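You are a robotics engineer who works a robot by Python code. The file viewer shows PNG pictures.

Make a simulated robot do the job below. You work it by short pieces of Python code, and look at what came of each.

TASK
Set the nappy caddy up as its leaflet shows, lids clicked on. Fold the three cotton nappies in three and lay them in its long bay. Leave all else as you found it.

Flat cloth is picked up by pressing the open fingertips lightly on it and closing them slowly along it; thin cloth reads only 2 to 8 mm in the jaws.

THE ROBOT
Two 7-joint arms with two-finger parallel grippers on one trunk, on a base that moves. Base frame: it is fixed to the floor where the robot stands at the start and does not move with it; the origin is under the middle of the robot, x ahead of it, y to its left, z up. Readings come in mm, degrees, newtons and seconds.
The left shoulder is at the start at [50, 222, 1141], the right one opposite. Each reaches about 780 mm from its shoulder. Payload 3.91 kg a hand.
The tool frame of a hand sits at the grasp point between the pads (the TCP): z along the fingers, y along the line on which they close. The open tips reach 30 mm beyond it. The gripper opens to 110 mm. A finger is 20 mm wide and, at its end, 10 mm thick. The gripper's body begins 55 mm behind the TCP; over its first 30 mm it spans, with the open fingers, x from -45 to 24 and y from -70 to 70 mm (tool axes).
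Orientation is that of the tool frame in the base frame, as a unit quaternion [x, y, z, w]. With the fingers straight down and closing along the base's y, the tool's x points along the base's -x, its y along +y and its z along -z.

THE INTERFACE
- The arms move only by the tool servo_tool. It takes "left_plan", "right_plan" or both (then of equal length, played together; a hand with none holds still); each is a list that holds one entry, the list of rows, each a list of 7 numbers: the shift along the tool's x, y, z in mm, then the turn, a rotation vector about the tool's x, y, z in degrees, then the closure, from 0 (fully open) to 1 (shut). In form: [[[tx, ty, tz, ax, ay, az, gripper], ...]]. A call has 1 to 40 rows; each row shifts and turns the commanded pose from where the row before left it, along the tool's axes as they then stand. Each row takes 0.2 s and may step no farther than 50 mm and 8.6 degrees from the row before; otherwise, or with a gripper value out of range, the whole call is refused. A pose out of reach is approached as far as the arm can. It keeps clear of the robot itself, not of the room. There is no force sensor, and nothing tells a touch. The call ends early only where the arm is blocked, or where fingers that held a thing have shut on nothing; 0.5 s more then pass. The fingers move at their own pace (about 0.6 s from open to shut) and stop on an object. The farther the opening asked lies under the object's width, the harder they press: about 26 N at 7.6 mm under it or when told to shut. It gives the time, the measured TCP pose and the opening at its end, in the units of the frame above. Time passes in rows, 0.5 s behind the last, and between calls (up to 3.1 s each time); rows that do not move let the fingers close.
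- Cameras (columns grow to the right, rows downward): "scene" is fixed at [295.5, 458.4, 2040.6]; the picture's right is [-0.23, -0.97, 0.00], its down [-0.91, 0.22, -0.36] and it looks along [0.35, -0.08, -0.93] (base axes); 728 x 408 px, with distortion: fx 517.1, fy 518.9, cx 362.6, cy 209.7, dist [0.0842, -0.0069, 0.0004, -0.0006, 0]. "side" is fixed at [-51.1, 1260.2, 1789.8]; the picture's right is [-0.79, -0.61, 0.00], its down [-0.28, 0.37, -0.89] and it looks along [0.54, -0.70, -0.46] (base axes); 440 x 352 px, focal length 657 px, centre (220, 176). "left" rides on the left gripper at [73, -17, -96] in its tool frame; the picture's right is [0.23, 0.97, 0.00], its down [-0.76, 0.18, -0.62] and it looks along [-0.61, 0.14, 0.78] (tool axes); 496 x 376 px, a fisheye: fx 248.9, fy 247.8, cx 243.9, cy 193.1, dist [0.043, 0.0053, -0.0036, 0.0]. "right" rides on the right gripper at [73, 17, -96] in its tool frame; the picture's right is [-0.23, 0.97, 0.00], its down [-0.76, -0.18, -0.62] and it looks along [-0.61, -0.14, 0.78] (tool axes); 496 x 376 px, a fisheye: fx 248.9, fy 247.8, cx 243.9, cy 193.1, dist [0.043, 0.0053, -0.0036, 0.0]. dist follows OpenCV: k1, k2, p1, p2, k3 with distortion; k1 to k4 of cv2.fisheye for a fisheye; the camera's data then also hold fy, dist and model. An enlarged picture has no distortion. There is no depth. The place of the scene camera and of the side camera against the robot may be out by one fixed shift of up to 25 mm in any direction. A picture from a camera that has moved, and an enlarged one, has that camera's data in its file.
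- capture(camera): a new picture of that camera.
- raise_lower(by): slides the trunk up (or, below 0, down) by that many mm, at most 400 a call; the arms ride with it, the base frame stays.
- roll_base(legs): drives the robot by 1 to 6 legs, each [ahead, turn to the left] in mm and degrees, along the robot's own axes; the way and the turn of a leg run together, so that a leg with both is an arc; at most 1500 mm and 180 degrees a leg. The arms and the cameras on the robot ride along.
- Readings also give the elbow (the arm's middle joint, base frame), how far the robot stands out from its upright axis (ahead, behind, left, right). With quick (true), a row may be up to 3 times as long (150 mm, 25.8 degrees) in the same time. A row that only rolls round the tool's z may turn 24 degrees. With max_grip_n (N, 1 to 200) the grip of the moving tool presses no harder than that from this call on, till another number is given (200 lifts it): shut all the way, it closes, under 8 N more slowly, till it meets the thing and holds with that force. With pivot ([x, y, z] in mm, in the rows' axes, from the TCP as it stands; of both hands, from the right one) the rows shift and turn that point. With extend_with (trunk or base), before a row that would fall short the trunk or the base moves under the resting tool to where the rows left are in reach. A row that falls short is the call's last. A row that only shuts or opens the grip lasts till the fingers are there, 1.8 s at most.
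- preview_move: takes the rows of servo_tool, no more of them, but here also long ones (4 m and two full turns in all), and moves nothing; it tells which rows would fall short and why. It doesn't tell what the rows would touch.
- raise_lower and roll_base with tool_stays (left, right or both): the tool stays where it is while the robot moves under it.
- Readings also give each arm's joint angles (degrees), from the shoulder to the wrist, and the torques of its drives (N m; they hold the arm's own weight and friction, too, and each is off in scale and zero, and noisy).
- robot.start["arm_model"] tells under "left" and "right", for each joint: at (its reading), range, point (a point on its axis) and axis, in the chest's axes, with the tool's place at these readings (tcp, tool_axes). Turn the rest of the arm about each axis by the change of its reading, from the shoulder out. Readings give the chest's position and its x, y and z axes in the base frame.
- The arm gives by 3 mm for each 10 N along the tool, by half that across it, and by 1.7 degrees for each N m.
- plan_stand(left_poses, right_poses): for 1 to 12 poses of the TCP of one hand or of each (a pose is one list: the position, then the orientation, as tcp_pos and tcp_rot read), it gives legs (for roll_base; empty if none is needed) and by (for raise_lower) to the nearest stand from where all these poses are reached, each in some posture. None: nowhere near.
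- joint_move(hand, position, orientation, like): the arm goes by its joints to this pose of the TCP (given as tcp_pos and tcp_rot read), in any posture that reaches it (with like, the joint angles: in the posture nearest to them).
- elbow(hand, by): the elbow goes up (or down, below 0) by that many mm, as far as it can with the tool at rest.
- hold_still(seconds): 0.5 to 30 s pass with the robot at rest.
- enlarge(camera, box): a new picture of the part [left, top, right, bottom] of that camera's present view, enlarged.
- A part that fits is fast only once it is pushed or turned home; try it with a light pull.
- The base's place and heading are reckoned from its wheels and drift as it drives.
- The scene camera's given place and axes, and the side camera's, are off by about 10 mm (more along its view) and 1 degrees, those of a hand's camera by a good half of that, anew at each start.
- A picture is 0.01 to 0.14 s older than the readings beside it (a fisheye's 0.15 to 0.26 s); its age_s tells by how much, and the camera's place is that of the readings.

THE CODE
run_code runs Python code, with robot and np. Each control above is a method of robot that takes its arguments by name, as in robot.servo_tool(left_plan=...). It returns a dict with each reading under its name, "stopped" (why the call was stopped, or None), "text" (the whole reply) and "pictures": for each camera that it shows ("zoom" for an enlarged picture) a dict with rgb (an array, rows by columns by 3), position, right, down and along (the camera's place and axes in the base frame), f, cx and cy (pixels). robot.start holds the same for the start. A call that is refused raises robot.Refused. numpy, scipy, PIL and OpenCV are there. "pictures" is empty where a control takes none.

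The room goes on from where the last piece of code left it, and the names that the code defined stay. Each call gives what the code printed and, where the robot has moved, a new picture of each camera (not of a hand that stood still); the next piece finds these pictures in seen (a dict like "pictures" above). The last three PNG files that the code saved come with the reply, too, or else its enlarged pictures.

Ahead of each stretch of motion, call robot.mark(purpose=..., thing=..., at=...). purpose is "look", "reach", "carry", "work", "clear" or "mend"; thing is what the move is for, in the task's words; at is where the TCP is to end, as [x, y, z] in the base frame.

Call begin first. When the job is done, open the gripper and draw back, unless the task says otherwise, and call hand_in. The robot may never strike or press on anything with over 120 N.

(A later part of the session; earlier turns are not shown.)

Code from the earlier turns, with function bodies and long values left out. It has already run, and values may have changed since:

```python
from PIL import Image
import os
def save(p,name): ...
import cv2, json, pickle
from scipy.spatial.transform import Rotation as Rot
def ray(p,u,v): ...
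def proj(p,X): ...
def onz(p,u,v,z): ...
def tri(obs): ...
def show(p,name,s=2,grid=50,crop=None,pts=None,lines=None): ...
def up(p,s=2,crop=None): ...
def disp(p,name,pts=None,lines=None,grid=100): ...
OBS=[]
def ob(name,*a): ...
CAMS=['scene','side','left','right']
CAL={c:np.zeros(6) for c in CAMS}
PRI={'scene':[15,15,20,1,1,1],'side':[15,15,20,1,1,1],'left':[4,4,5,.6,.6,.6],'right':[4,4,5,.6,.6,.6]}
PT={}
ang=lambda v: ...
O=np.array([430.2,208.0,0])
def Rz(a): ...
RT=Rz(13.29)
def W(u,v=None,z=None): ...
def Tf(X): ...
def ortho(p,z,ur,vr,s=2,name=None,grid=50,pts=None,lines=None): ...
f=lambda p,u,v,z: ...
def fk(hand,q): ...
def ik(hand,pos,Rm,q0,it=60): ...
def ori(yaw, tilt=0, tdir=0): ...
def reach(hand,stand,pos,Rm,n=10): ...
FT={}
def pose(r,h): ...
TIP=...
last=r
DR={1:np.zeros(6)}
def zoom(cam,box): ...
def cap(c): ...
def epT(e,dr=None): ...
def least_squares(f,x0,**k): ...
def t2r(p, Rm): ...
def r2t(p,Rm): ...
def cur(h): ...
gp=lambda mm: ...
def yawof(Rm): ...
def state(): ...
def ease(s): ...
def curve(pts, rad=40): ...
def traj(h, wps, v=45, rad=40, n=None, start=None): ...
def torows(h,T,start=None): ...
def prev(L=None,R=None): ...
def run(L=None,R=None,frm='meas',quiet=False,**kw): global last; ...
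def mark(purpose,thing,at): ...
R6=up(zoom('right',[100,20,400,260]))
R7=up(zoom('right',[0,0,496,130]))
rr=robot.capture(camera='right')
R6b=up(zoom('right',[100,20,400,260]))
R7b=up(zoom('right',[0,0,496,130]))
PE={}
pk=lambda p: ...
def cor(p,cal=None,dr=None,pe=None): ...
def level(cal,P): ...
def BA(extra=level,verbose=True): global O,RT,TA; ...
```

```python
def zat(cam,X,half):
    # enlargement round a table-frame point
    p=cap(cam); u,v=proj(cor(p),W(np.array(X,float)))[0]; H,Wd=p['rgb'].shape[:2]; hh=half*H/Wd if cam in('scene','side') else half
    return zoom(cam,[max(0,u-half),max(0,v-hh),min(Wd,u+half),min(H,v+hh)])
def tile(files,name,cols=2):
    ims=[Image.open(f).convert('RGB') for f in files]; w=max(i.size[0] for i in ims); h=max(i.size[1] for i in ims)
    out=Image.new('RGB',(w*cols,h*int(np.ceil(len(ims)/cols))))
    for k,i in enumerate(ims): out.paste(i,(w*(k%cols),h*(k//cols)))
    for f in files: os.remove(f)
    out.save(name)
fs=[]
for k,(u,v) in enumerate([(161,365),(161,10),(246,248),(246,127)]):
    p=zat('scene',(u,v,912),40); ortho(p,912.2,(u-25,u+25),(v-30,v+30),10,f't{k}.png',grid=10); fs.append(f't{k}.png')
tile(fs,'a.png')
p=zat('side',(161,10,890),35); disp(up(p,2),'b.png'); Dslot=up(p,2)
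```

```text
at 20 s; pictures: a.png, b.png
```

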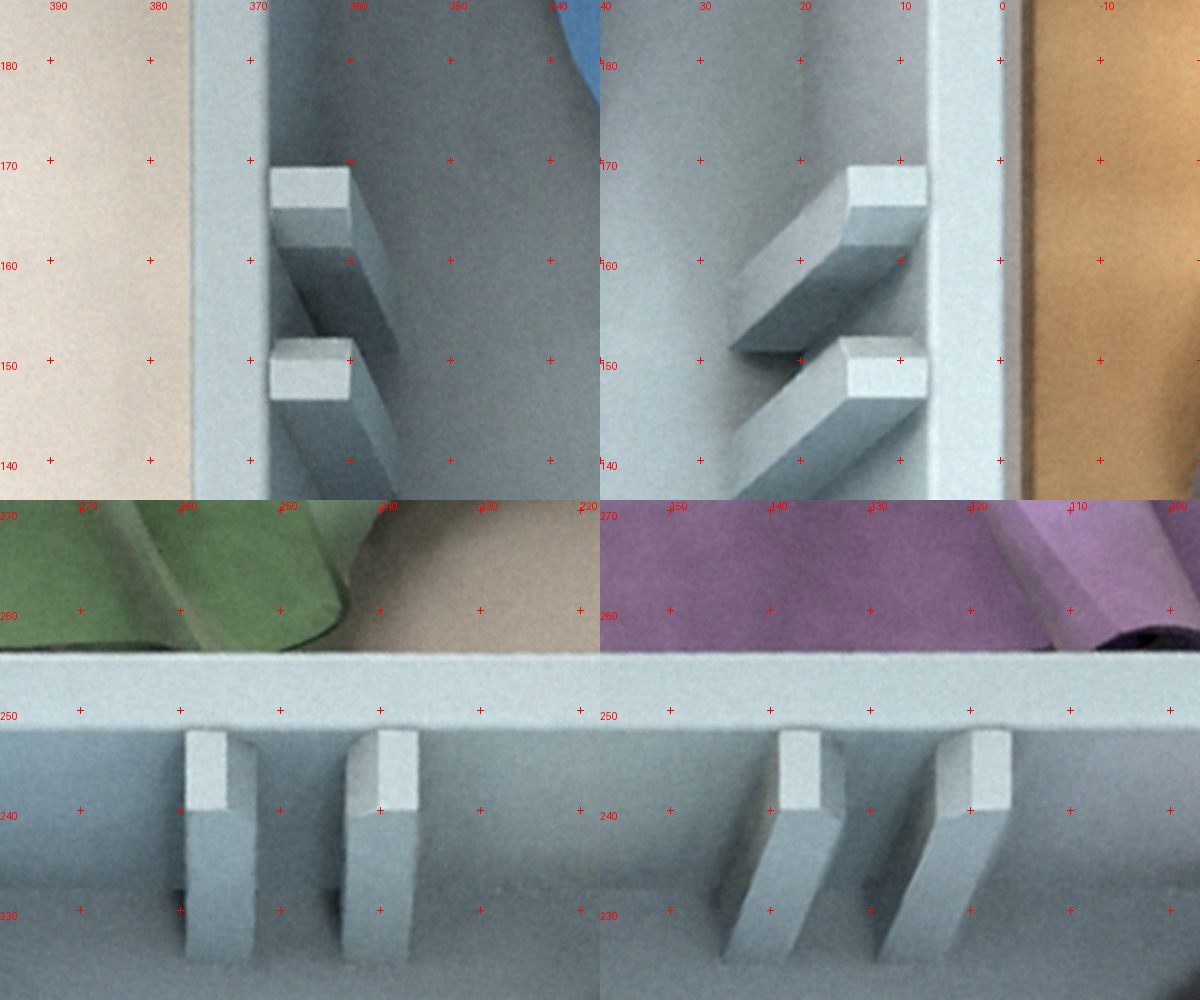

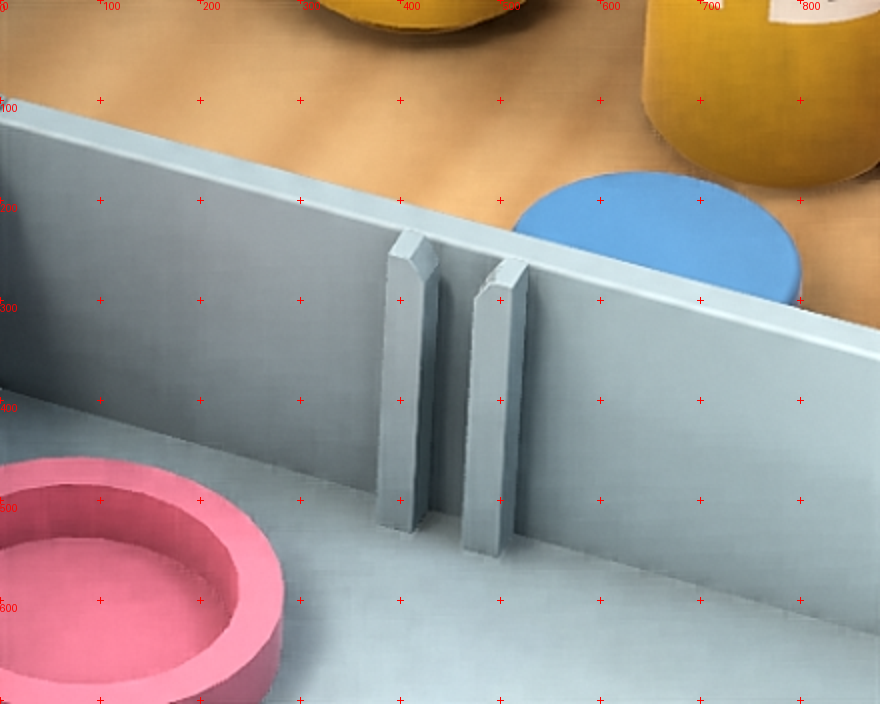

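```python
mark('reach','long divider',(204.7,-197.2,941))
T=traj('right',[((204.7,-197.2,1015),ori(-180),40),((204.7,-197.2,941),None,32)],v=35,rad=15)
T+=[(T[-1][0],T[-1][1],1.0)]
run(R=T,frm='cmd')
R8=up(zoom('right',[100,20,400,260])); disp(R8,'a.png')
```

```text
right 6 rows; off [ 0.7 -0.3 -0.6] [0.13, 0.21, -0.07] gap 7.6
left [-166.9  691.8 1136.8] yaw 27.3 z-axis [0.0, -0.0, -1.0] gap 110.2 q [-8.1, 121.4, 27.8, 129.3, -55.0, 83.3, -132.8] tq [5.27, 6.49, 3.95, -3.11, 0.04, 0.05, -0.03]
right [ 205.4 -197.5  940.4] yaw 179.9 z-axis [-0.004, 0.002, -1.0] gap 7.6 q [99.9, 104.6, -108.2, 70.5, -89.4, 81.3, -6.4] tq [2.11, -4.16, 5.57, -2.6, 0.02, 0.09, 0.12]
t 21.4 chest [67.5, 441.7, 1190.2] stopped None
at 21 s; pictures: scene, right, side, a.png
```

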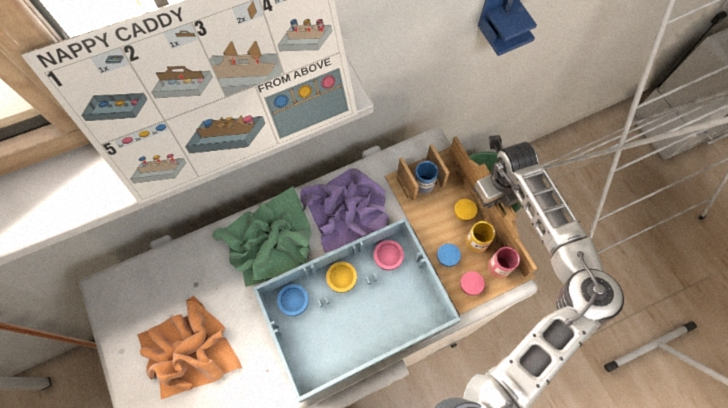

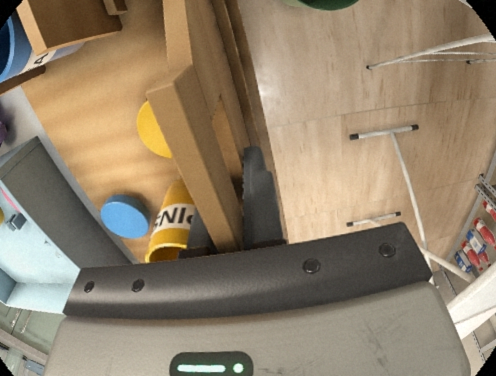

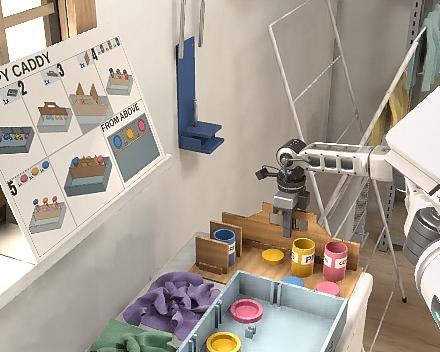

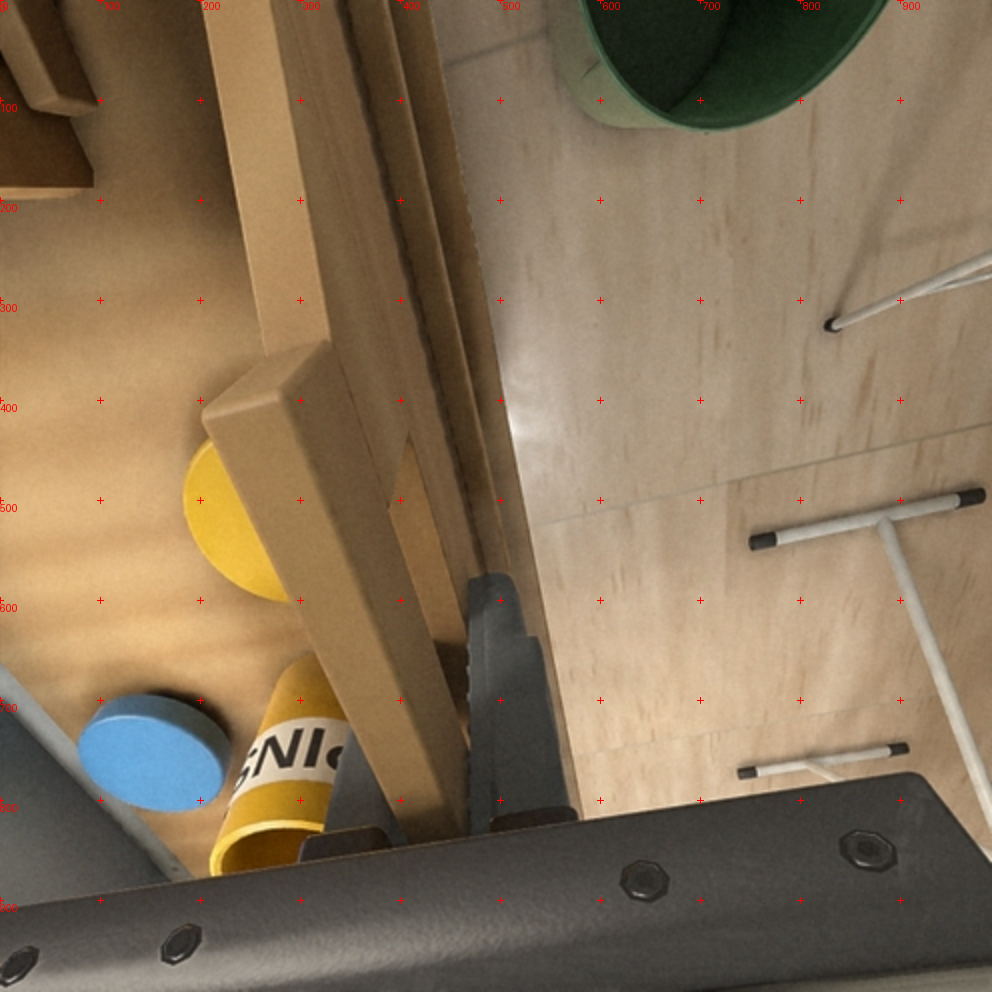

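```python
mark('carry','long divider',(157.8,187.7,945))
T=traj('right',[((204.7,-197.2,1020),ori(-180)),((200,-180,1060),ori(-178)),((158,170,1060),ori(-92)),((157.8,187.7,1035),ori(-90)),((157.8,187.7,1011),ori(-90))],v=[30,35,42,25,20],rad=25)
prev(R=T); run(R=T,frm='cmd')
fs=[]
for k,(u,v) in enumerate([(158,365),(158,10)]):
    p=zat('scene',(u,v,930),45); disp(p,f't{k}.png'); fs.append(f't{k}.png')
tile(fs,'a.png')
D3=up(zat('side',(158,10,925),45),2); disp(D3,'b.png')
R9=up(zoom('right',[150,0,340,50])); disp(R9,'c.png')
```

```text
every row is in reach
right 19 rows; off [ 0.2  0.5 -0.1] [-0.17, 0.01, -0.13] gap 7.6
left [-166.8  691.9 1136.8] yaw 27.3 z-axis [0.0, -0.0, -1.0] gap 110.2 q [-8.1, 121.4, 27.8, 129.3, -55.1, 83.2, -132.8] tq [5.16, 5.7, 4.21, -2.99, 0.03, 0.02, -0.03]
right [ 158.   188.2 1010.9] yaw -90.1 z-axis [-0.0, -0.003, -1.0] gap 7.6 q [94.4, 77.6, -92.7, 121.3, -88.4, 90.9, -19.0] tq [7.45, -3.06, 6.1, -3.48, -0.06, 0.02, 0.12]
t 25.6 chest [67.6, 441.8, 1190.5] stopped None
at 26 s; pictures: scene, right, side, a.png, b.png, c.png
```

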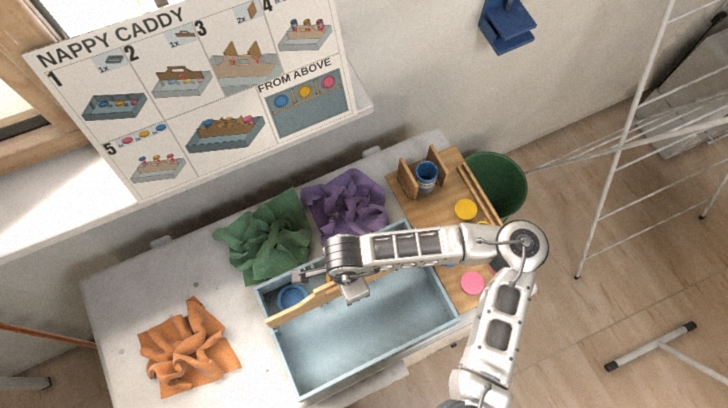

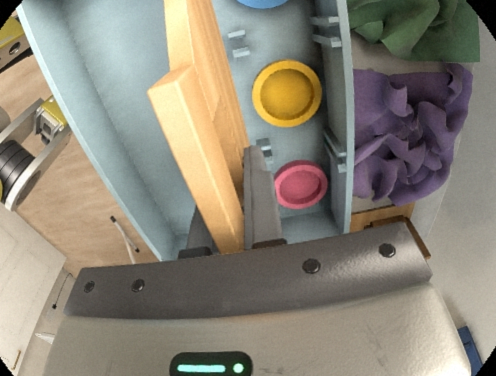

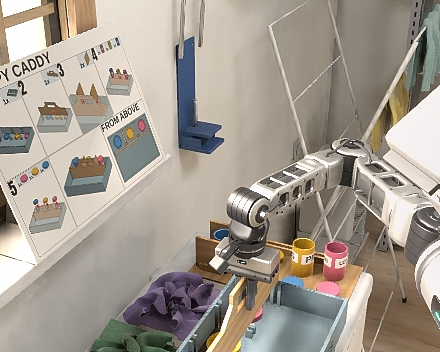

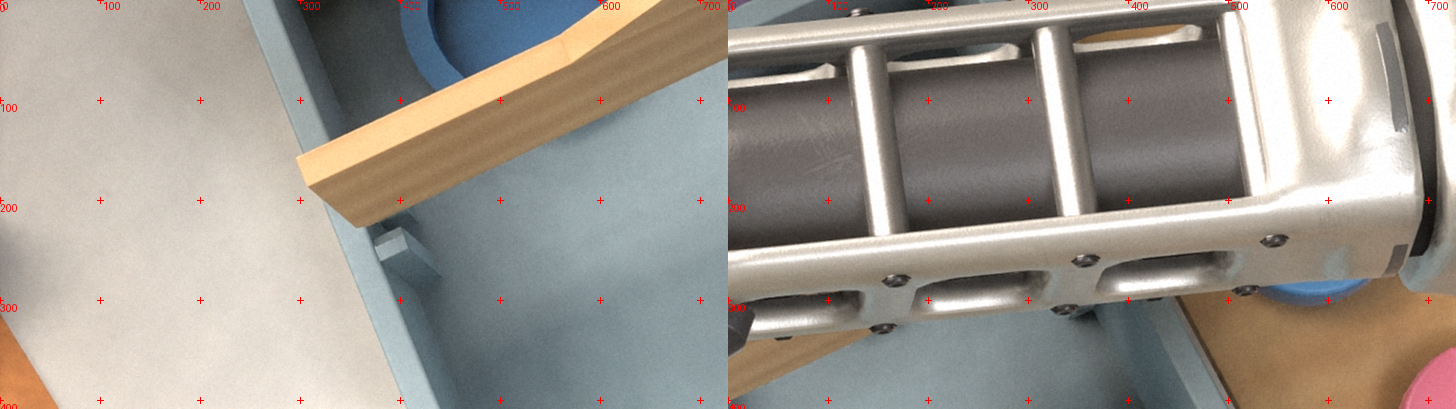

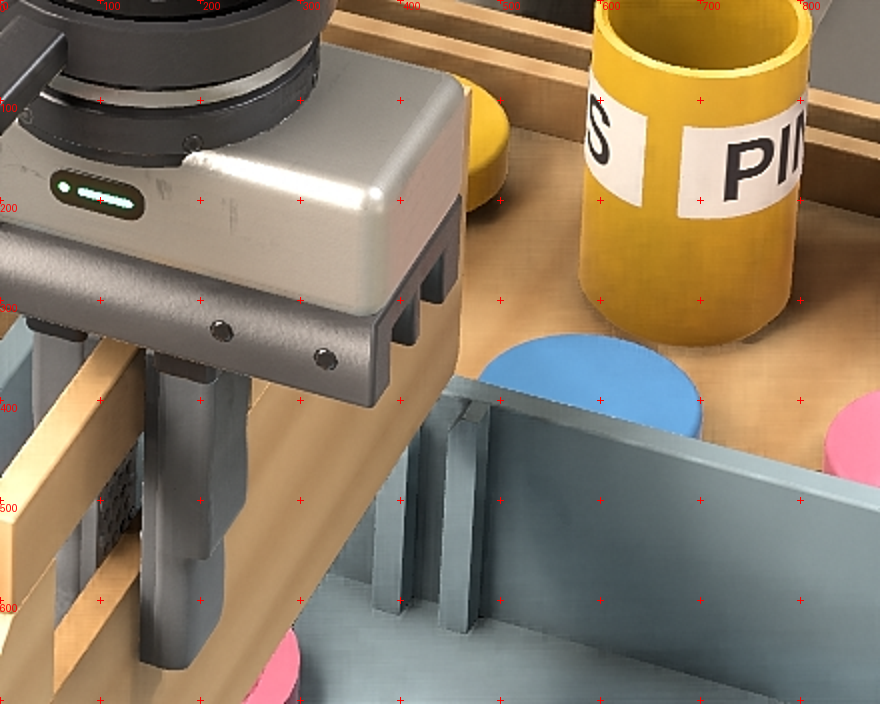

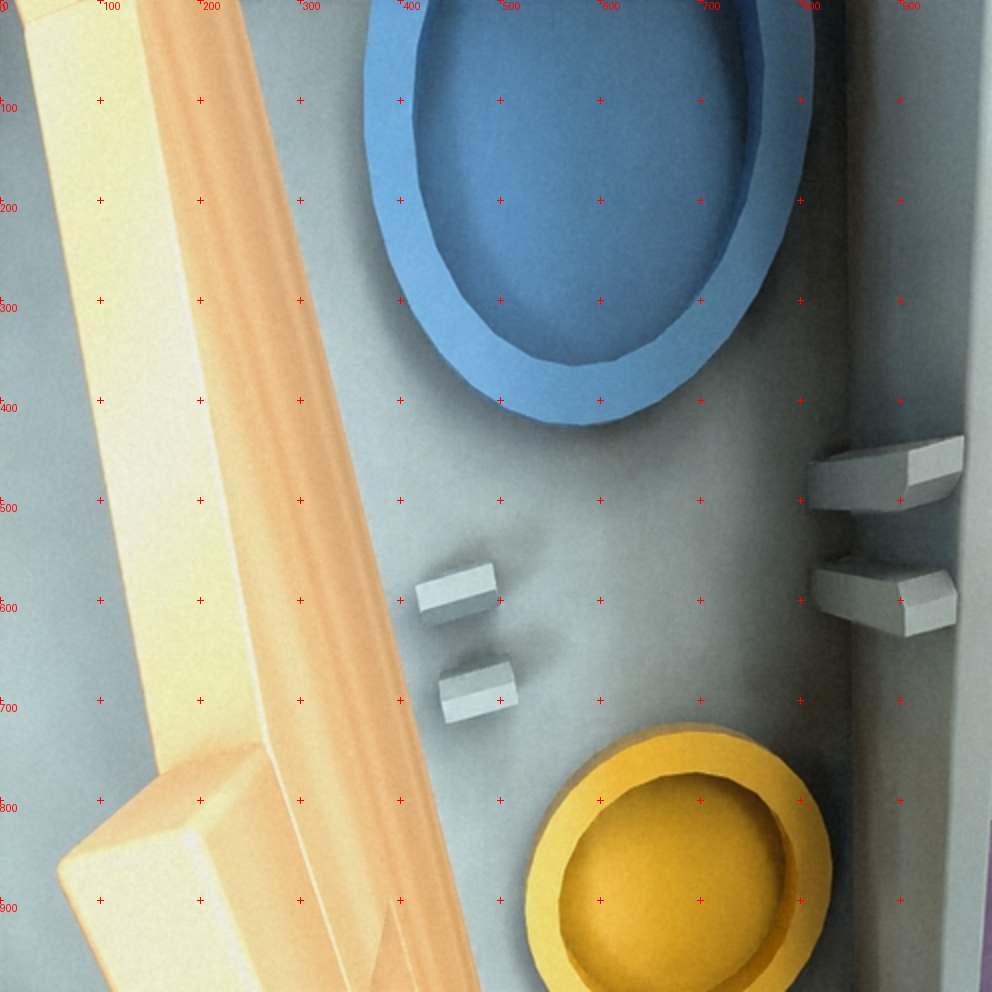

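```python
S7=up(zat('scene',(158,365,950),40),2); disp(S7,'a.png')
R10=up(zoom('right',[0,0,330,40])); disp(R10,'b.png'); print(R10['f'],R10['cx'],R10['cy'])
L3=up(zoom('left',[0,60,60,140])); disp(L3,'c.png')
```

```text
383.8 822.4 822.4
at 26 s; pictures: a.png, b.png, c.png
```

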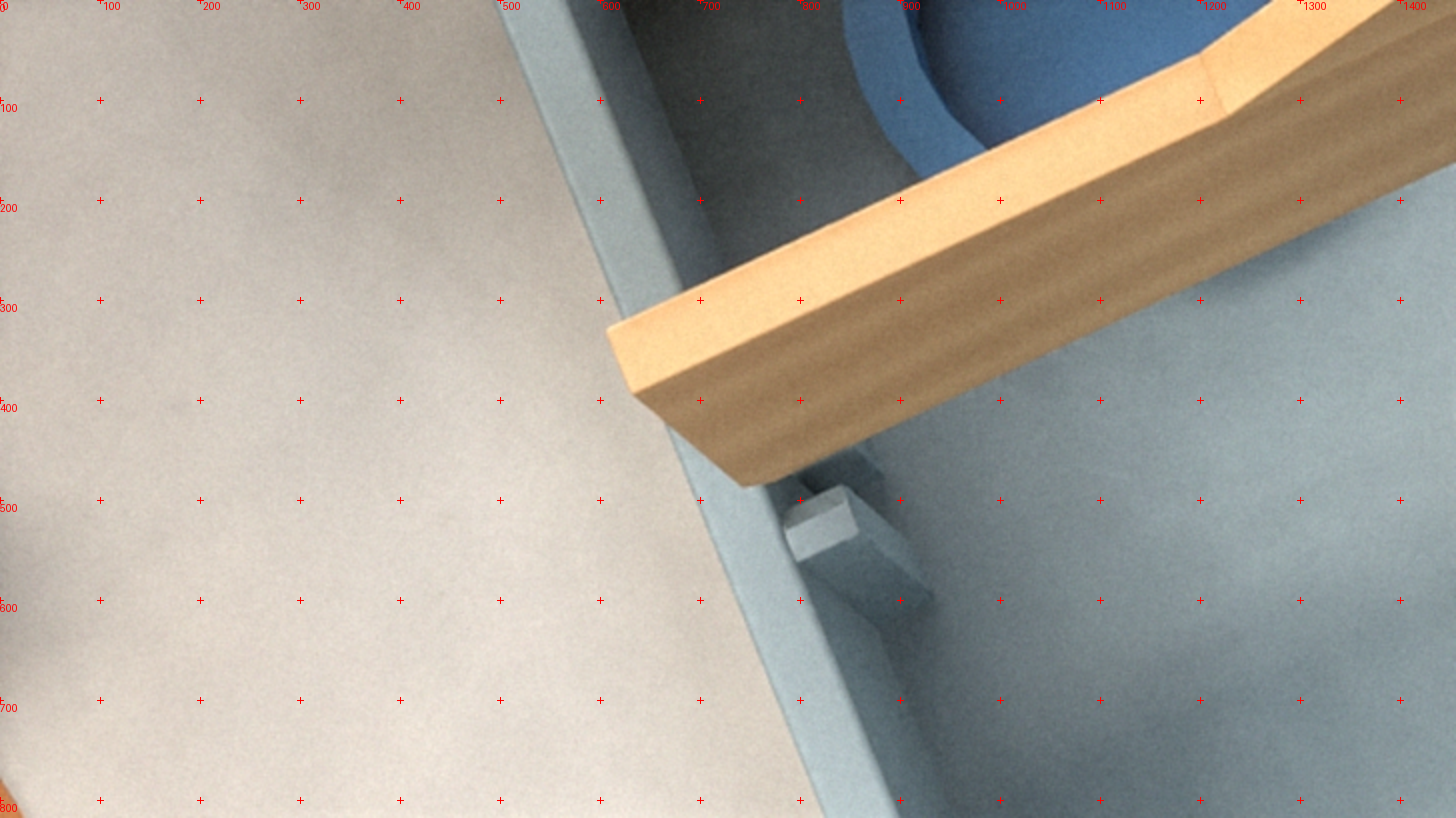

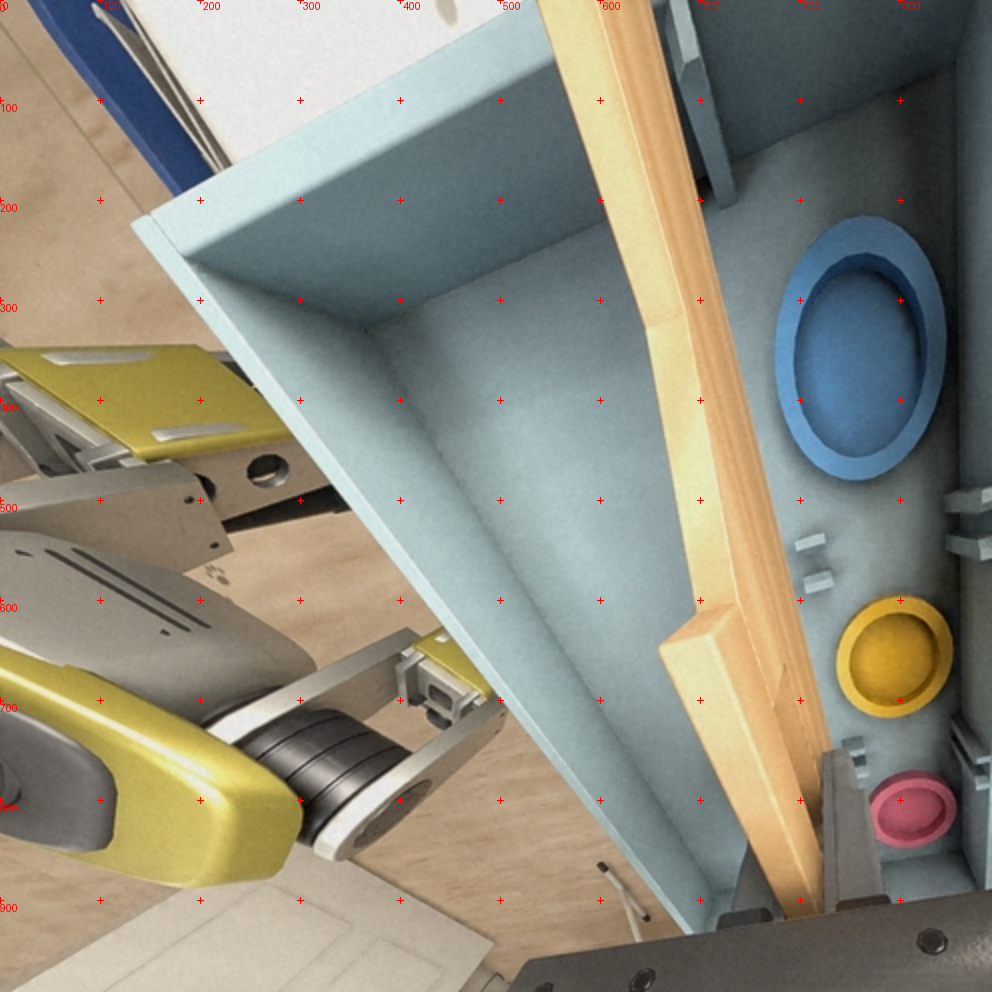

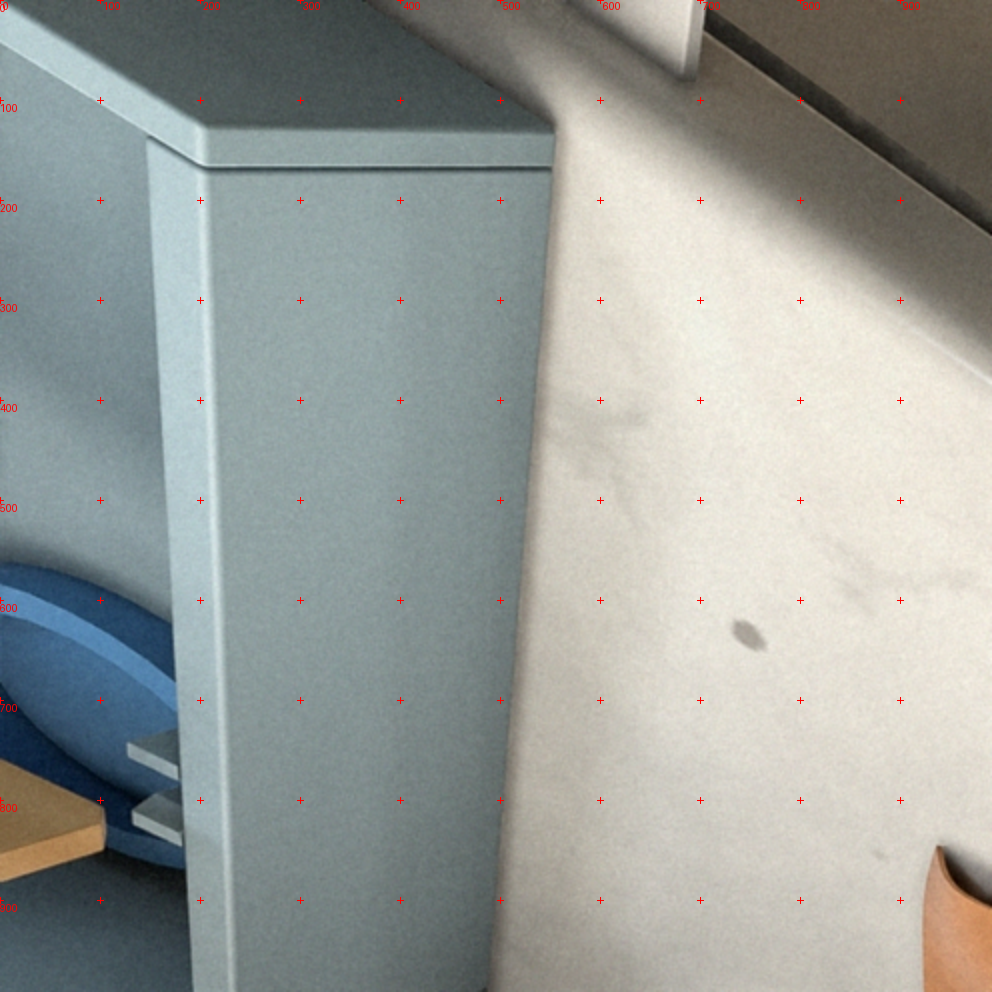

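```python
g,e=tri([(cor(S7),858,537),(cor(L3),127,742)]); print('guide',Tf(g),e)
X,e=tri([(cor(S7),745,489),(cor(L3),106,820)]); print('div bottom near',Tf(X),e)
print('top',f(S7,607,329,996.4),f(S7,632,393,996.4),'bottom',f(S7,745,489,920.3), 'guide',f(S7,858,537,912.2),f(S7,800,562,912.2))
L4=up(zat('left',(158,365,925),18)); disp(L4,'a.png')
D4=up(zat('side',(158,10,925),25),2)
box=lambda u0,u1,v0,v1,z0,z1:[W(np.array(x)) for x in([[u0,v0,z0],[u1,v0,z0],[u1,v1,z0],[u0,v1,z0],[u0,v0,z0]],[[u0,v0,z1],[u1,v0,z1],[u1,v1,z1],[u0,v1,z1],[u0,v0,z1]],[[u0,v0,z0],[u0,v0,z1]],[[u1,v0,z0],[u1,v0,z1]],[[u0,v1,z0],[u0,v1,z1]],[[u1,v1,z0],[u1,v1,z1]])]
disp(cor(D4),'b.png',lines=box(154.3,161.3,8.2,367.2,920.3,996.4)+box(146.2,150.2,7.2,15.2,855,912.2))
disp(cor(S7),'c.png',lines=box(154.3,161.3,8.2,367.2,920.3,996.4)+box(146.2,150.2,360.2,368.2,855,912.2))
```

```text
guide [145.7 360.8 915.8] [0.8, 0.8]
div bottom near [153.6 369.2 929.8] [0.9, 0.9]
top [161.5 368.8 996.4] [153.9 368.8 996.4] bottom [154.8 369.5 920.3] guide [145.7 360.5 912.2] [146.  367.7 912.2]
at 26 s; pictures: a.png, b.png, c.png
```

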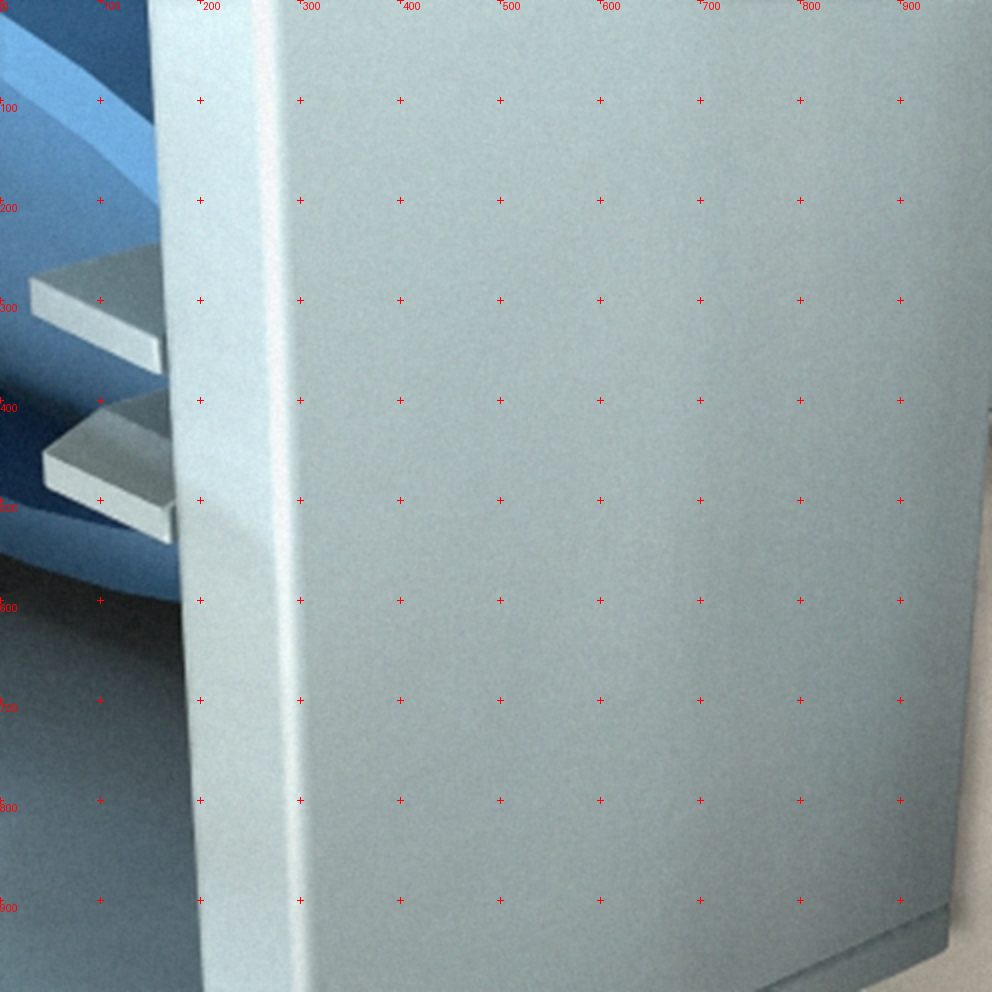

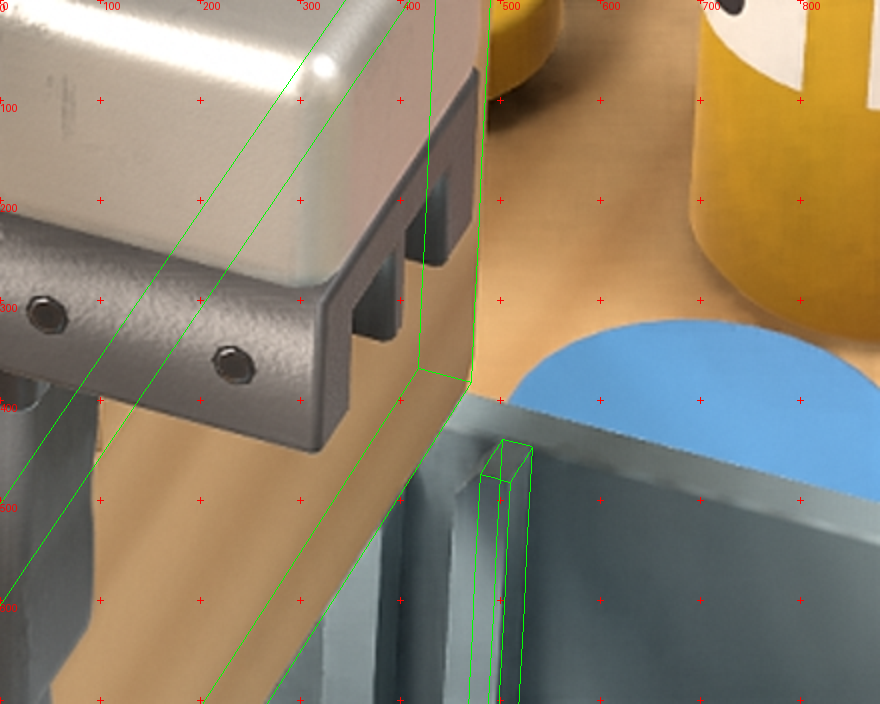

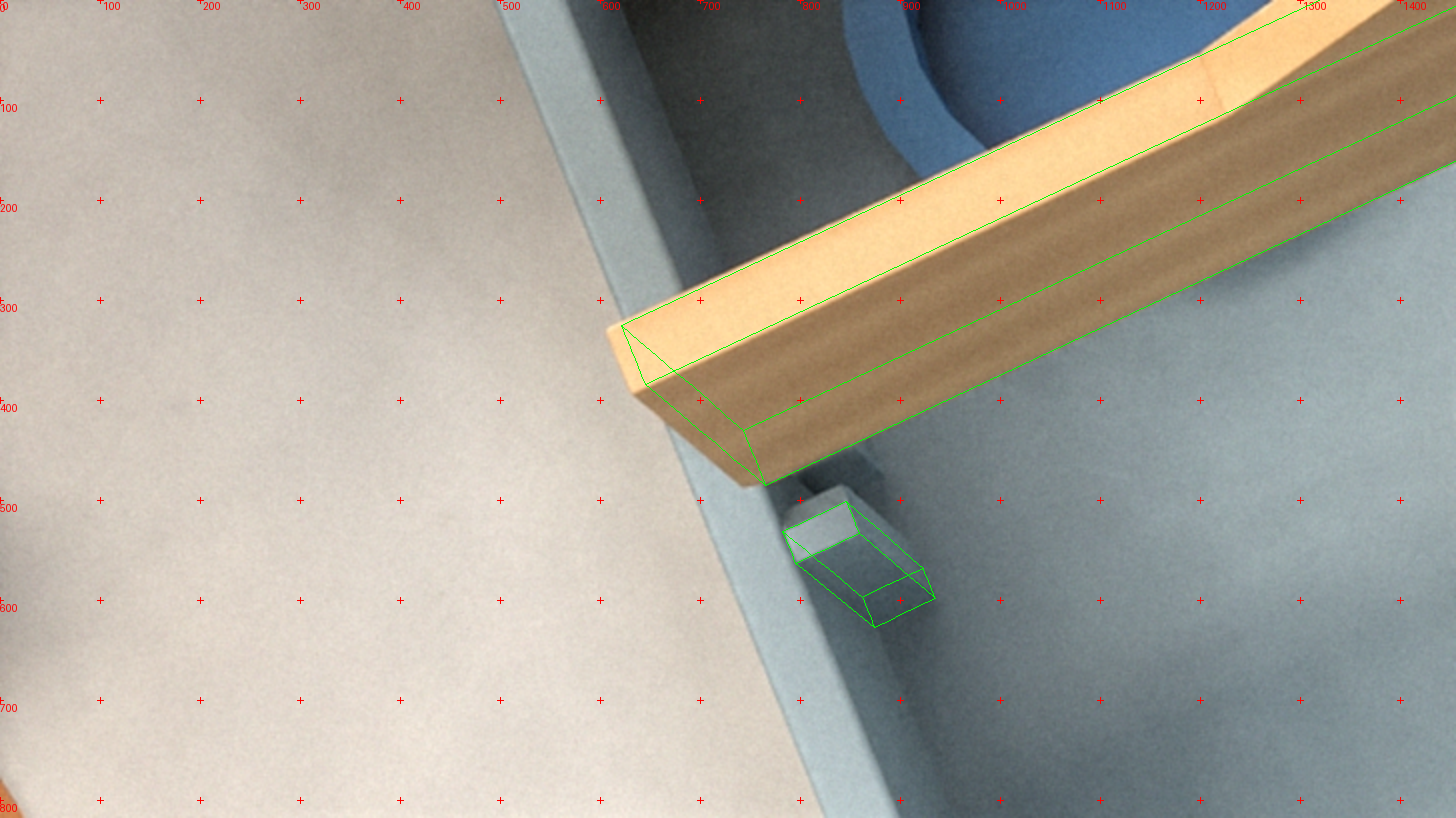

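```python
o=ori(-90); tgt=np.array([157.8,186.1,0])
T=[(tgt+[0,0,z],o,1.) for z in (1010,1005,1000,995,988)]
run(R=T,frm='cmd')
S7b=up(zat('scene',(158,365,950),40),2); disp(cor(S7b),'a.png',lines=box(154.3,161.3,8.2,367.2,897.3,973.4)+box(146.2,150.2,360.2,368.2,855,912.2))
```

```text
right 5 rows; off [ 0.5  0.6 -0.3] [-0.08, 0.08, -0.13] gap 7.6
left [-166.7  691.9 1136.7] yaw 27.3 z-axis [-0.002, -0.0, -1.0] gap 110.2 q [-8.1, 121.4, 27.8, 129.3, -55.1, 83.2, -132.8] tq [5.14, 6.58, 3.93, -2.95, 0.02, 0.05, -0.04]
right [158.3 186.7 987.7] yaw -90.1 z-axis [-0.001, -0.001, -1.0] gap 7.6 q [91.4, 77.8, -94.2, 121.2, -91.2, 87.5, -19.3] tq [7.92, -2.09, 6.07, -3.37, -0.05, -0.03, 0.08]
t 26.8 chest [67.7, 441.7, 1190.5] stopped None
at 27 s; pictures: scene, right, side, a.png
```

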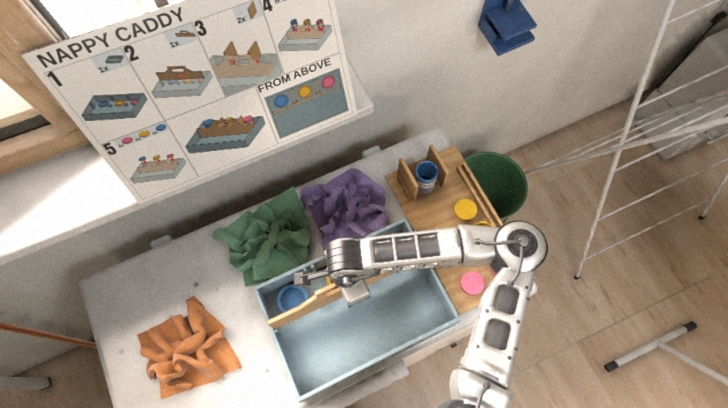

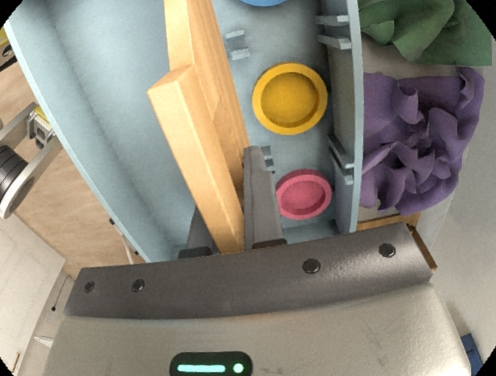

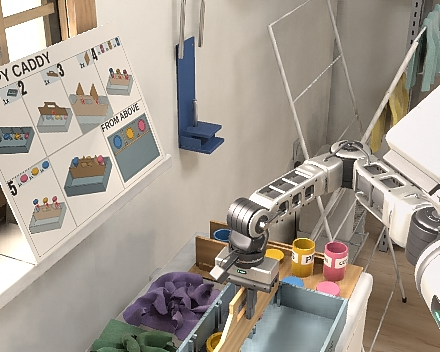

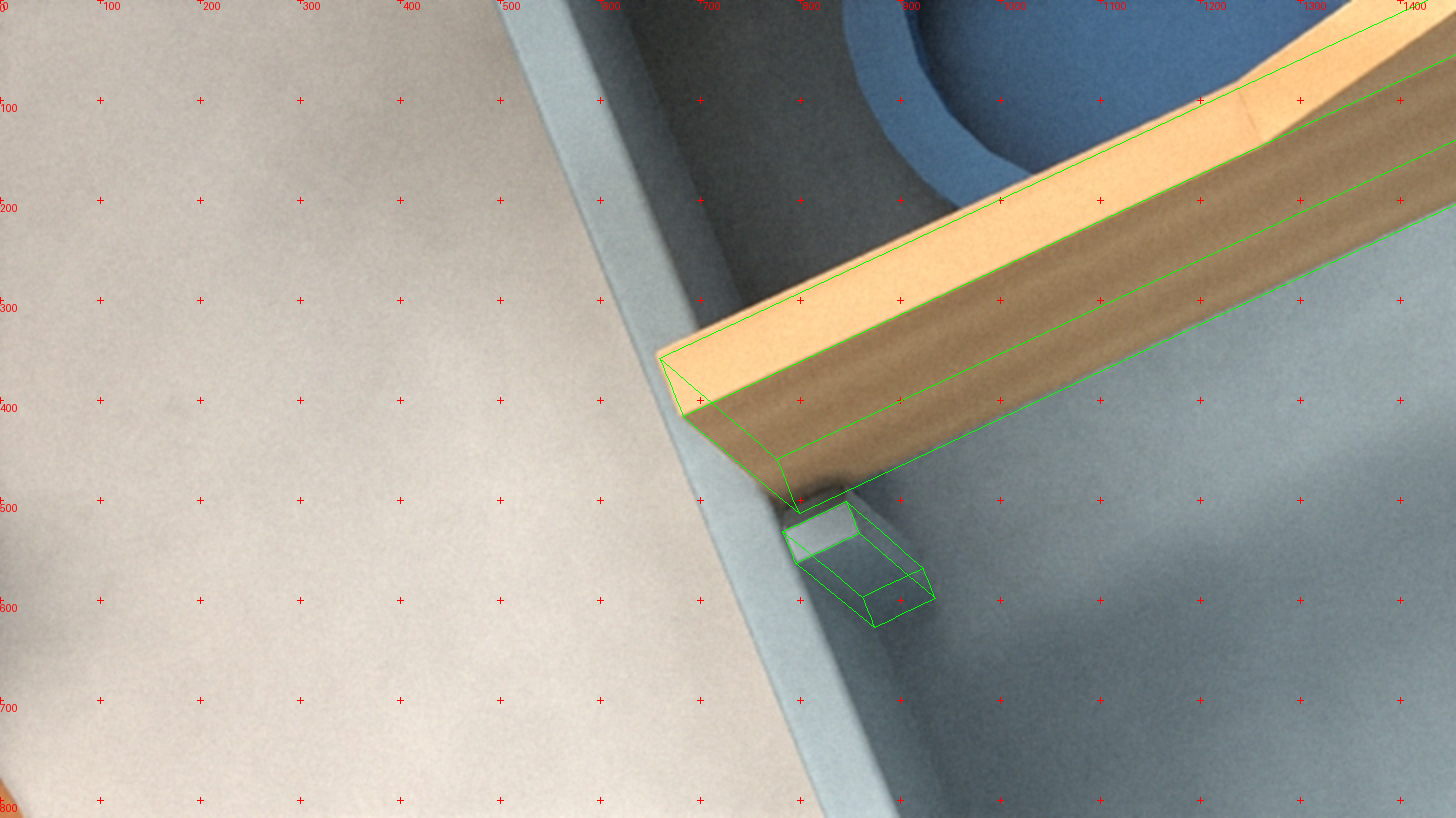

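```python
mark('work','long divider',(157.8,186.1,945))
T=[(tgt+[0,0,z],o,1.) for z in (978,965,954,947,943,940,940)]
run(R=T,frm='cmd')
S7c=up(zat('scene',(158,365,920),40),2); disp(cor(S7c),'a.png',lines=box(154.3,161.3,8.2,367.2,855,931)+box(146.2,150.2,360.2,368.2,855,912.2))
D4=up(zat('side',(158,60,890),50),2); disp(D4,'b.png')
```

```text
right 7 rows; off [0.5 0.7 2.4] [-0.17, 0.01, 0.03] gap 7.6
left [-167.3  691.9 1136.9] yaw 27.3 z-axis [0.0, -0.0, -1.0] gap 110.2 q [-8.1, 121.4, 27.7, 129.3, -55.0, 83.3, -132.8] tq [4.89, 5.97, 3.83, -2.64, -0.05, -0.03, -0.02]
right [158.3 186.8 942.4] yaw -90.0 z-axis [-0.0, -0.003, -1.0] gap 7.6 q [89.3, 76.7, -101.3, 120.0, -96.3, 79.9, -18.8] tq [6.37, -1.87, 4.86, -2.82, 0.03, -0.17, 0.11]
t 28.3 chest [67.0, 441.6, 1190.3] stopped None
at 28 s; pictures: scene, right, side, a.png, b.png
```

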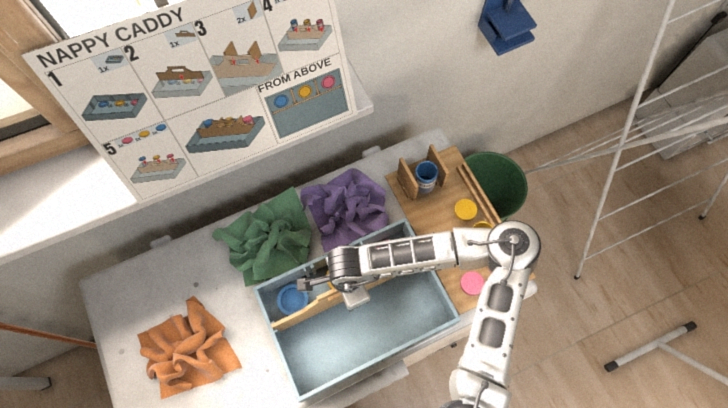

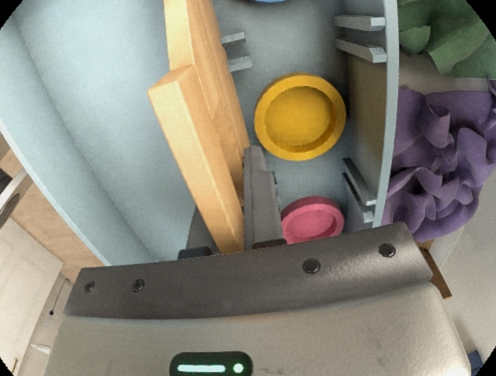

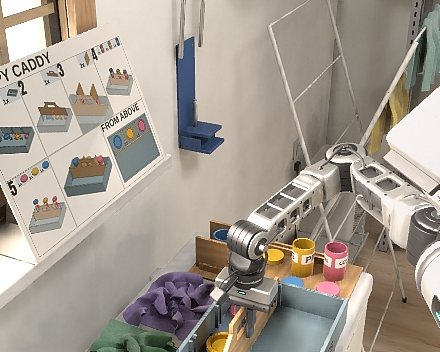

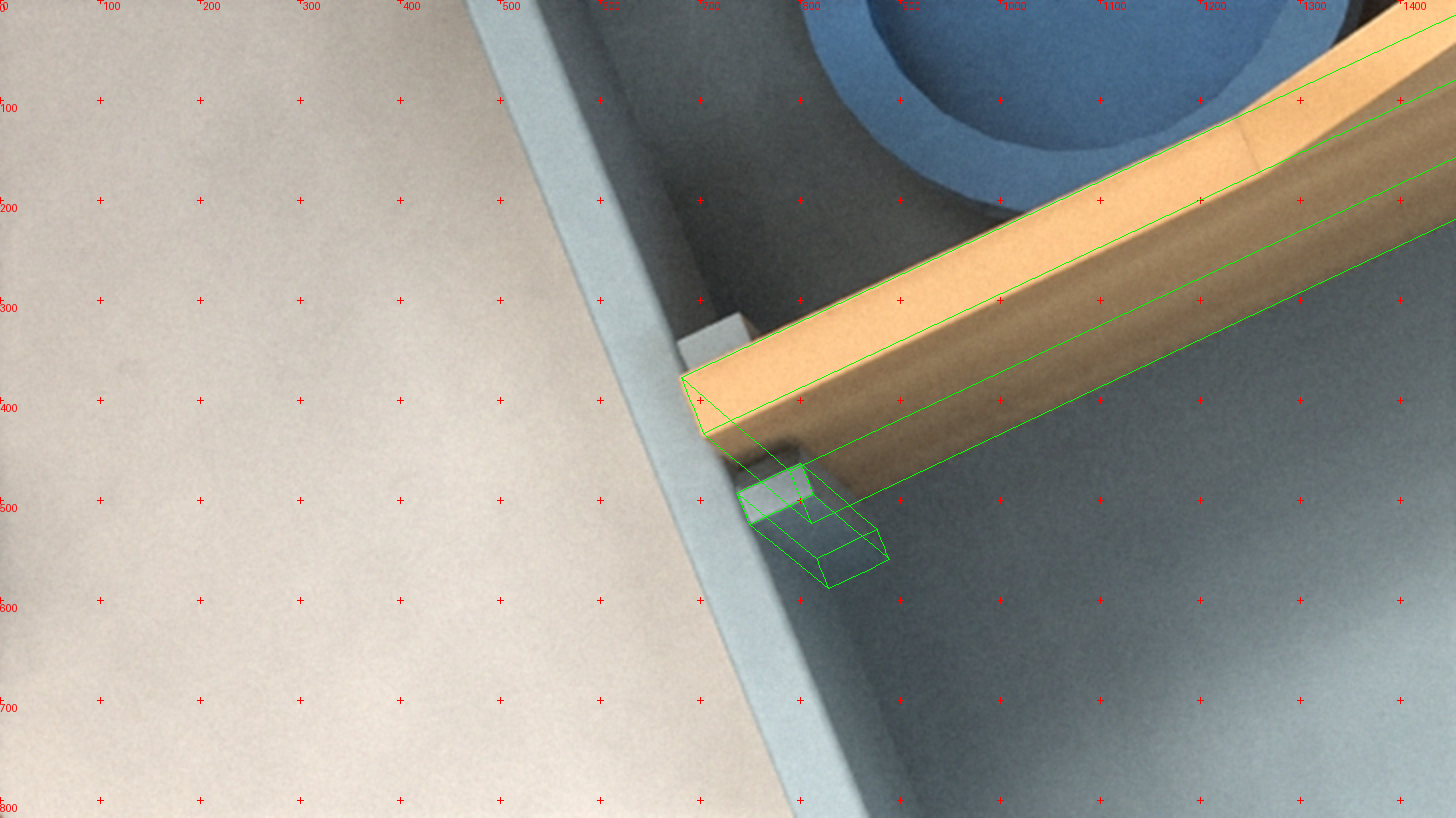

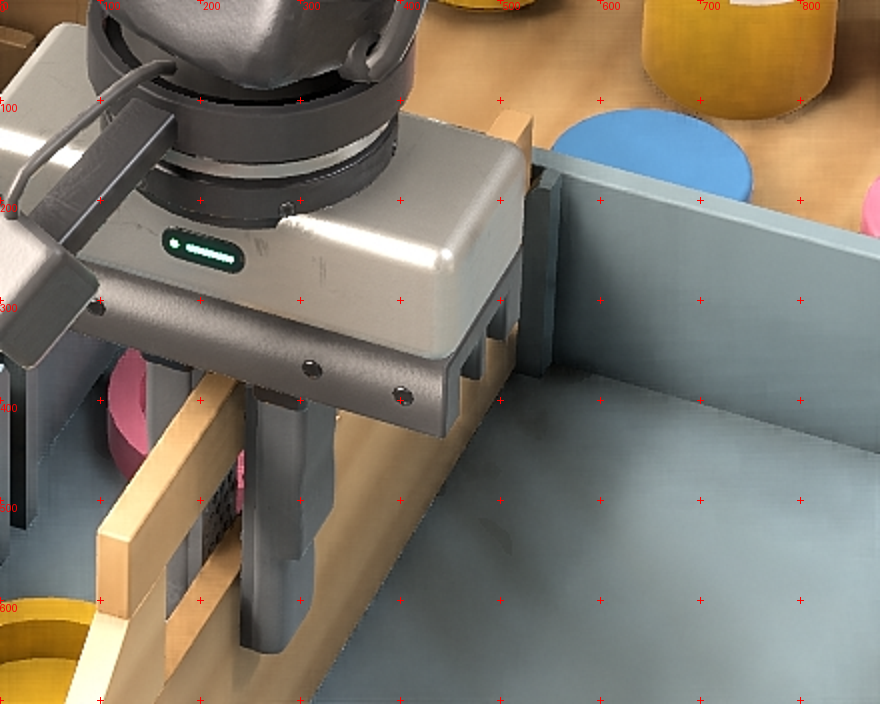

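```python
run(R=[(tgt+[0,0,z],o,1.) for z in (937,934.5,934.5)],frm='cmd',quiet=True); print(cur('right')[0],last['right_joint torques'])
D4b=up(zat('side',(158,60,890),50),2); disp(D4b,'a.png')
run(R=[(tgt+[0,0,z],o,1.) for z in (941,945.5)],frm='cmd',quiet=True); print(cur('right')[0],last['right_joint torques'])
D4c=up(zat('side',(158,60,890),50),2); disp(D4c,'b.png')
```

```text
right 3 rows; off [0.5 0.8 7.8] [-0.18, -0.15, 0.03] gap 7.6
[158.3 186.9 942.3] [3.34, -3.04, 2.27, -3.01, -0.08, -0.74, 0.13]
right 2 rows; off [ 0.6  0.8 -0.7] [-0.08, 0.08, 0.03] gap 7.6
[158.4 186.9 944.8] [8.25, -0.87, 6.03, -2.22, 0.02, 0.14, 0.11]
at 30 s; pictures: scene, side, a.png, b.png
```

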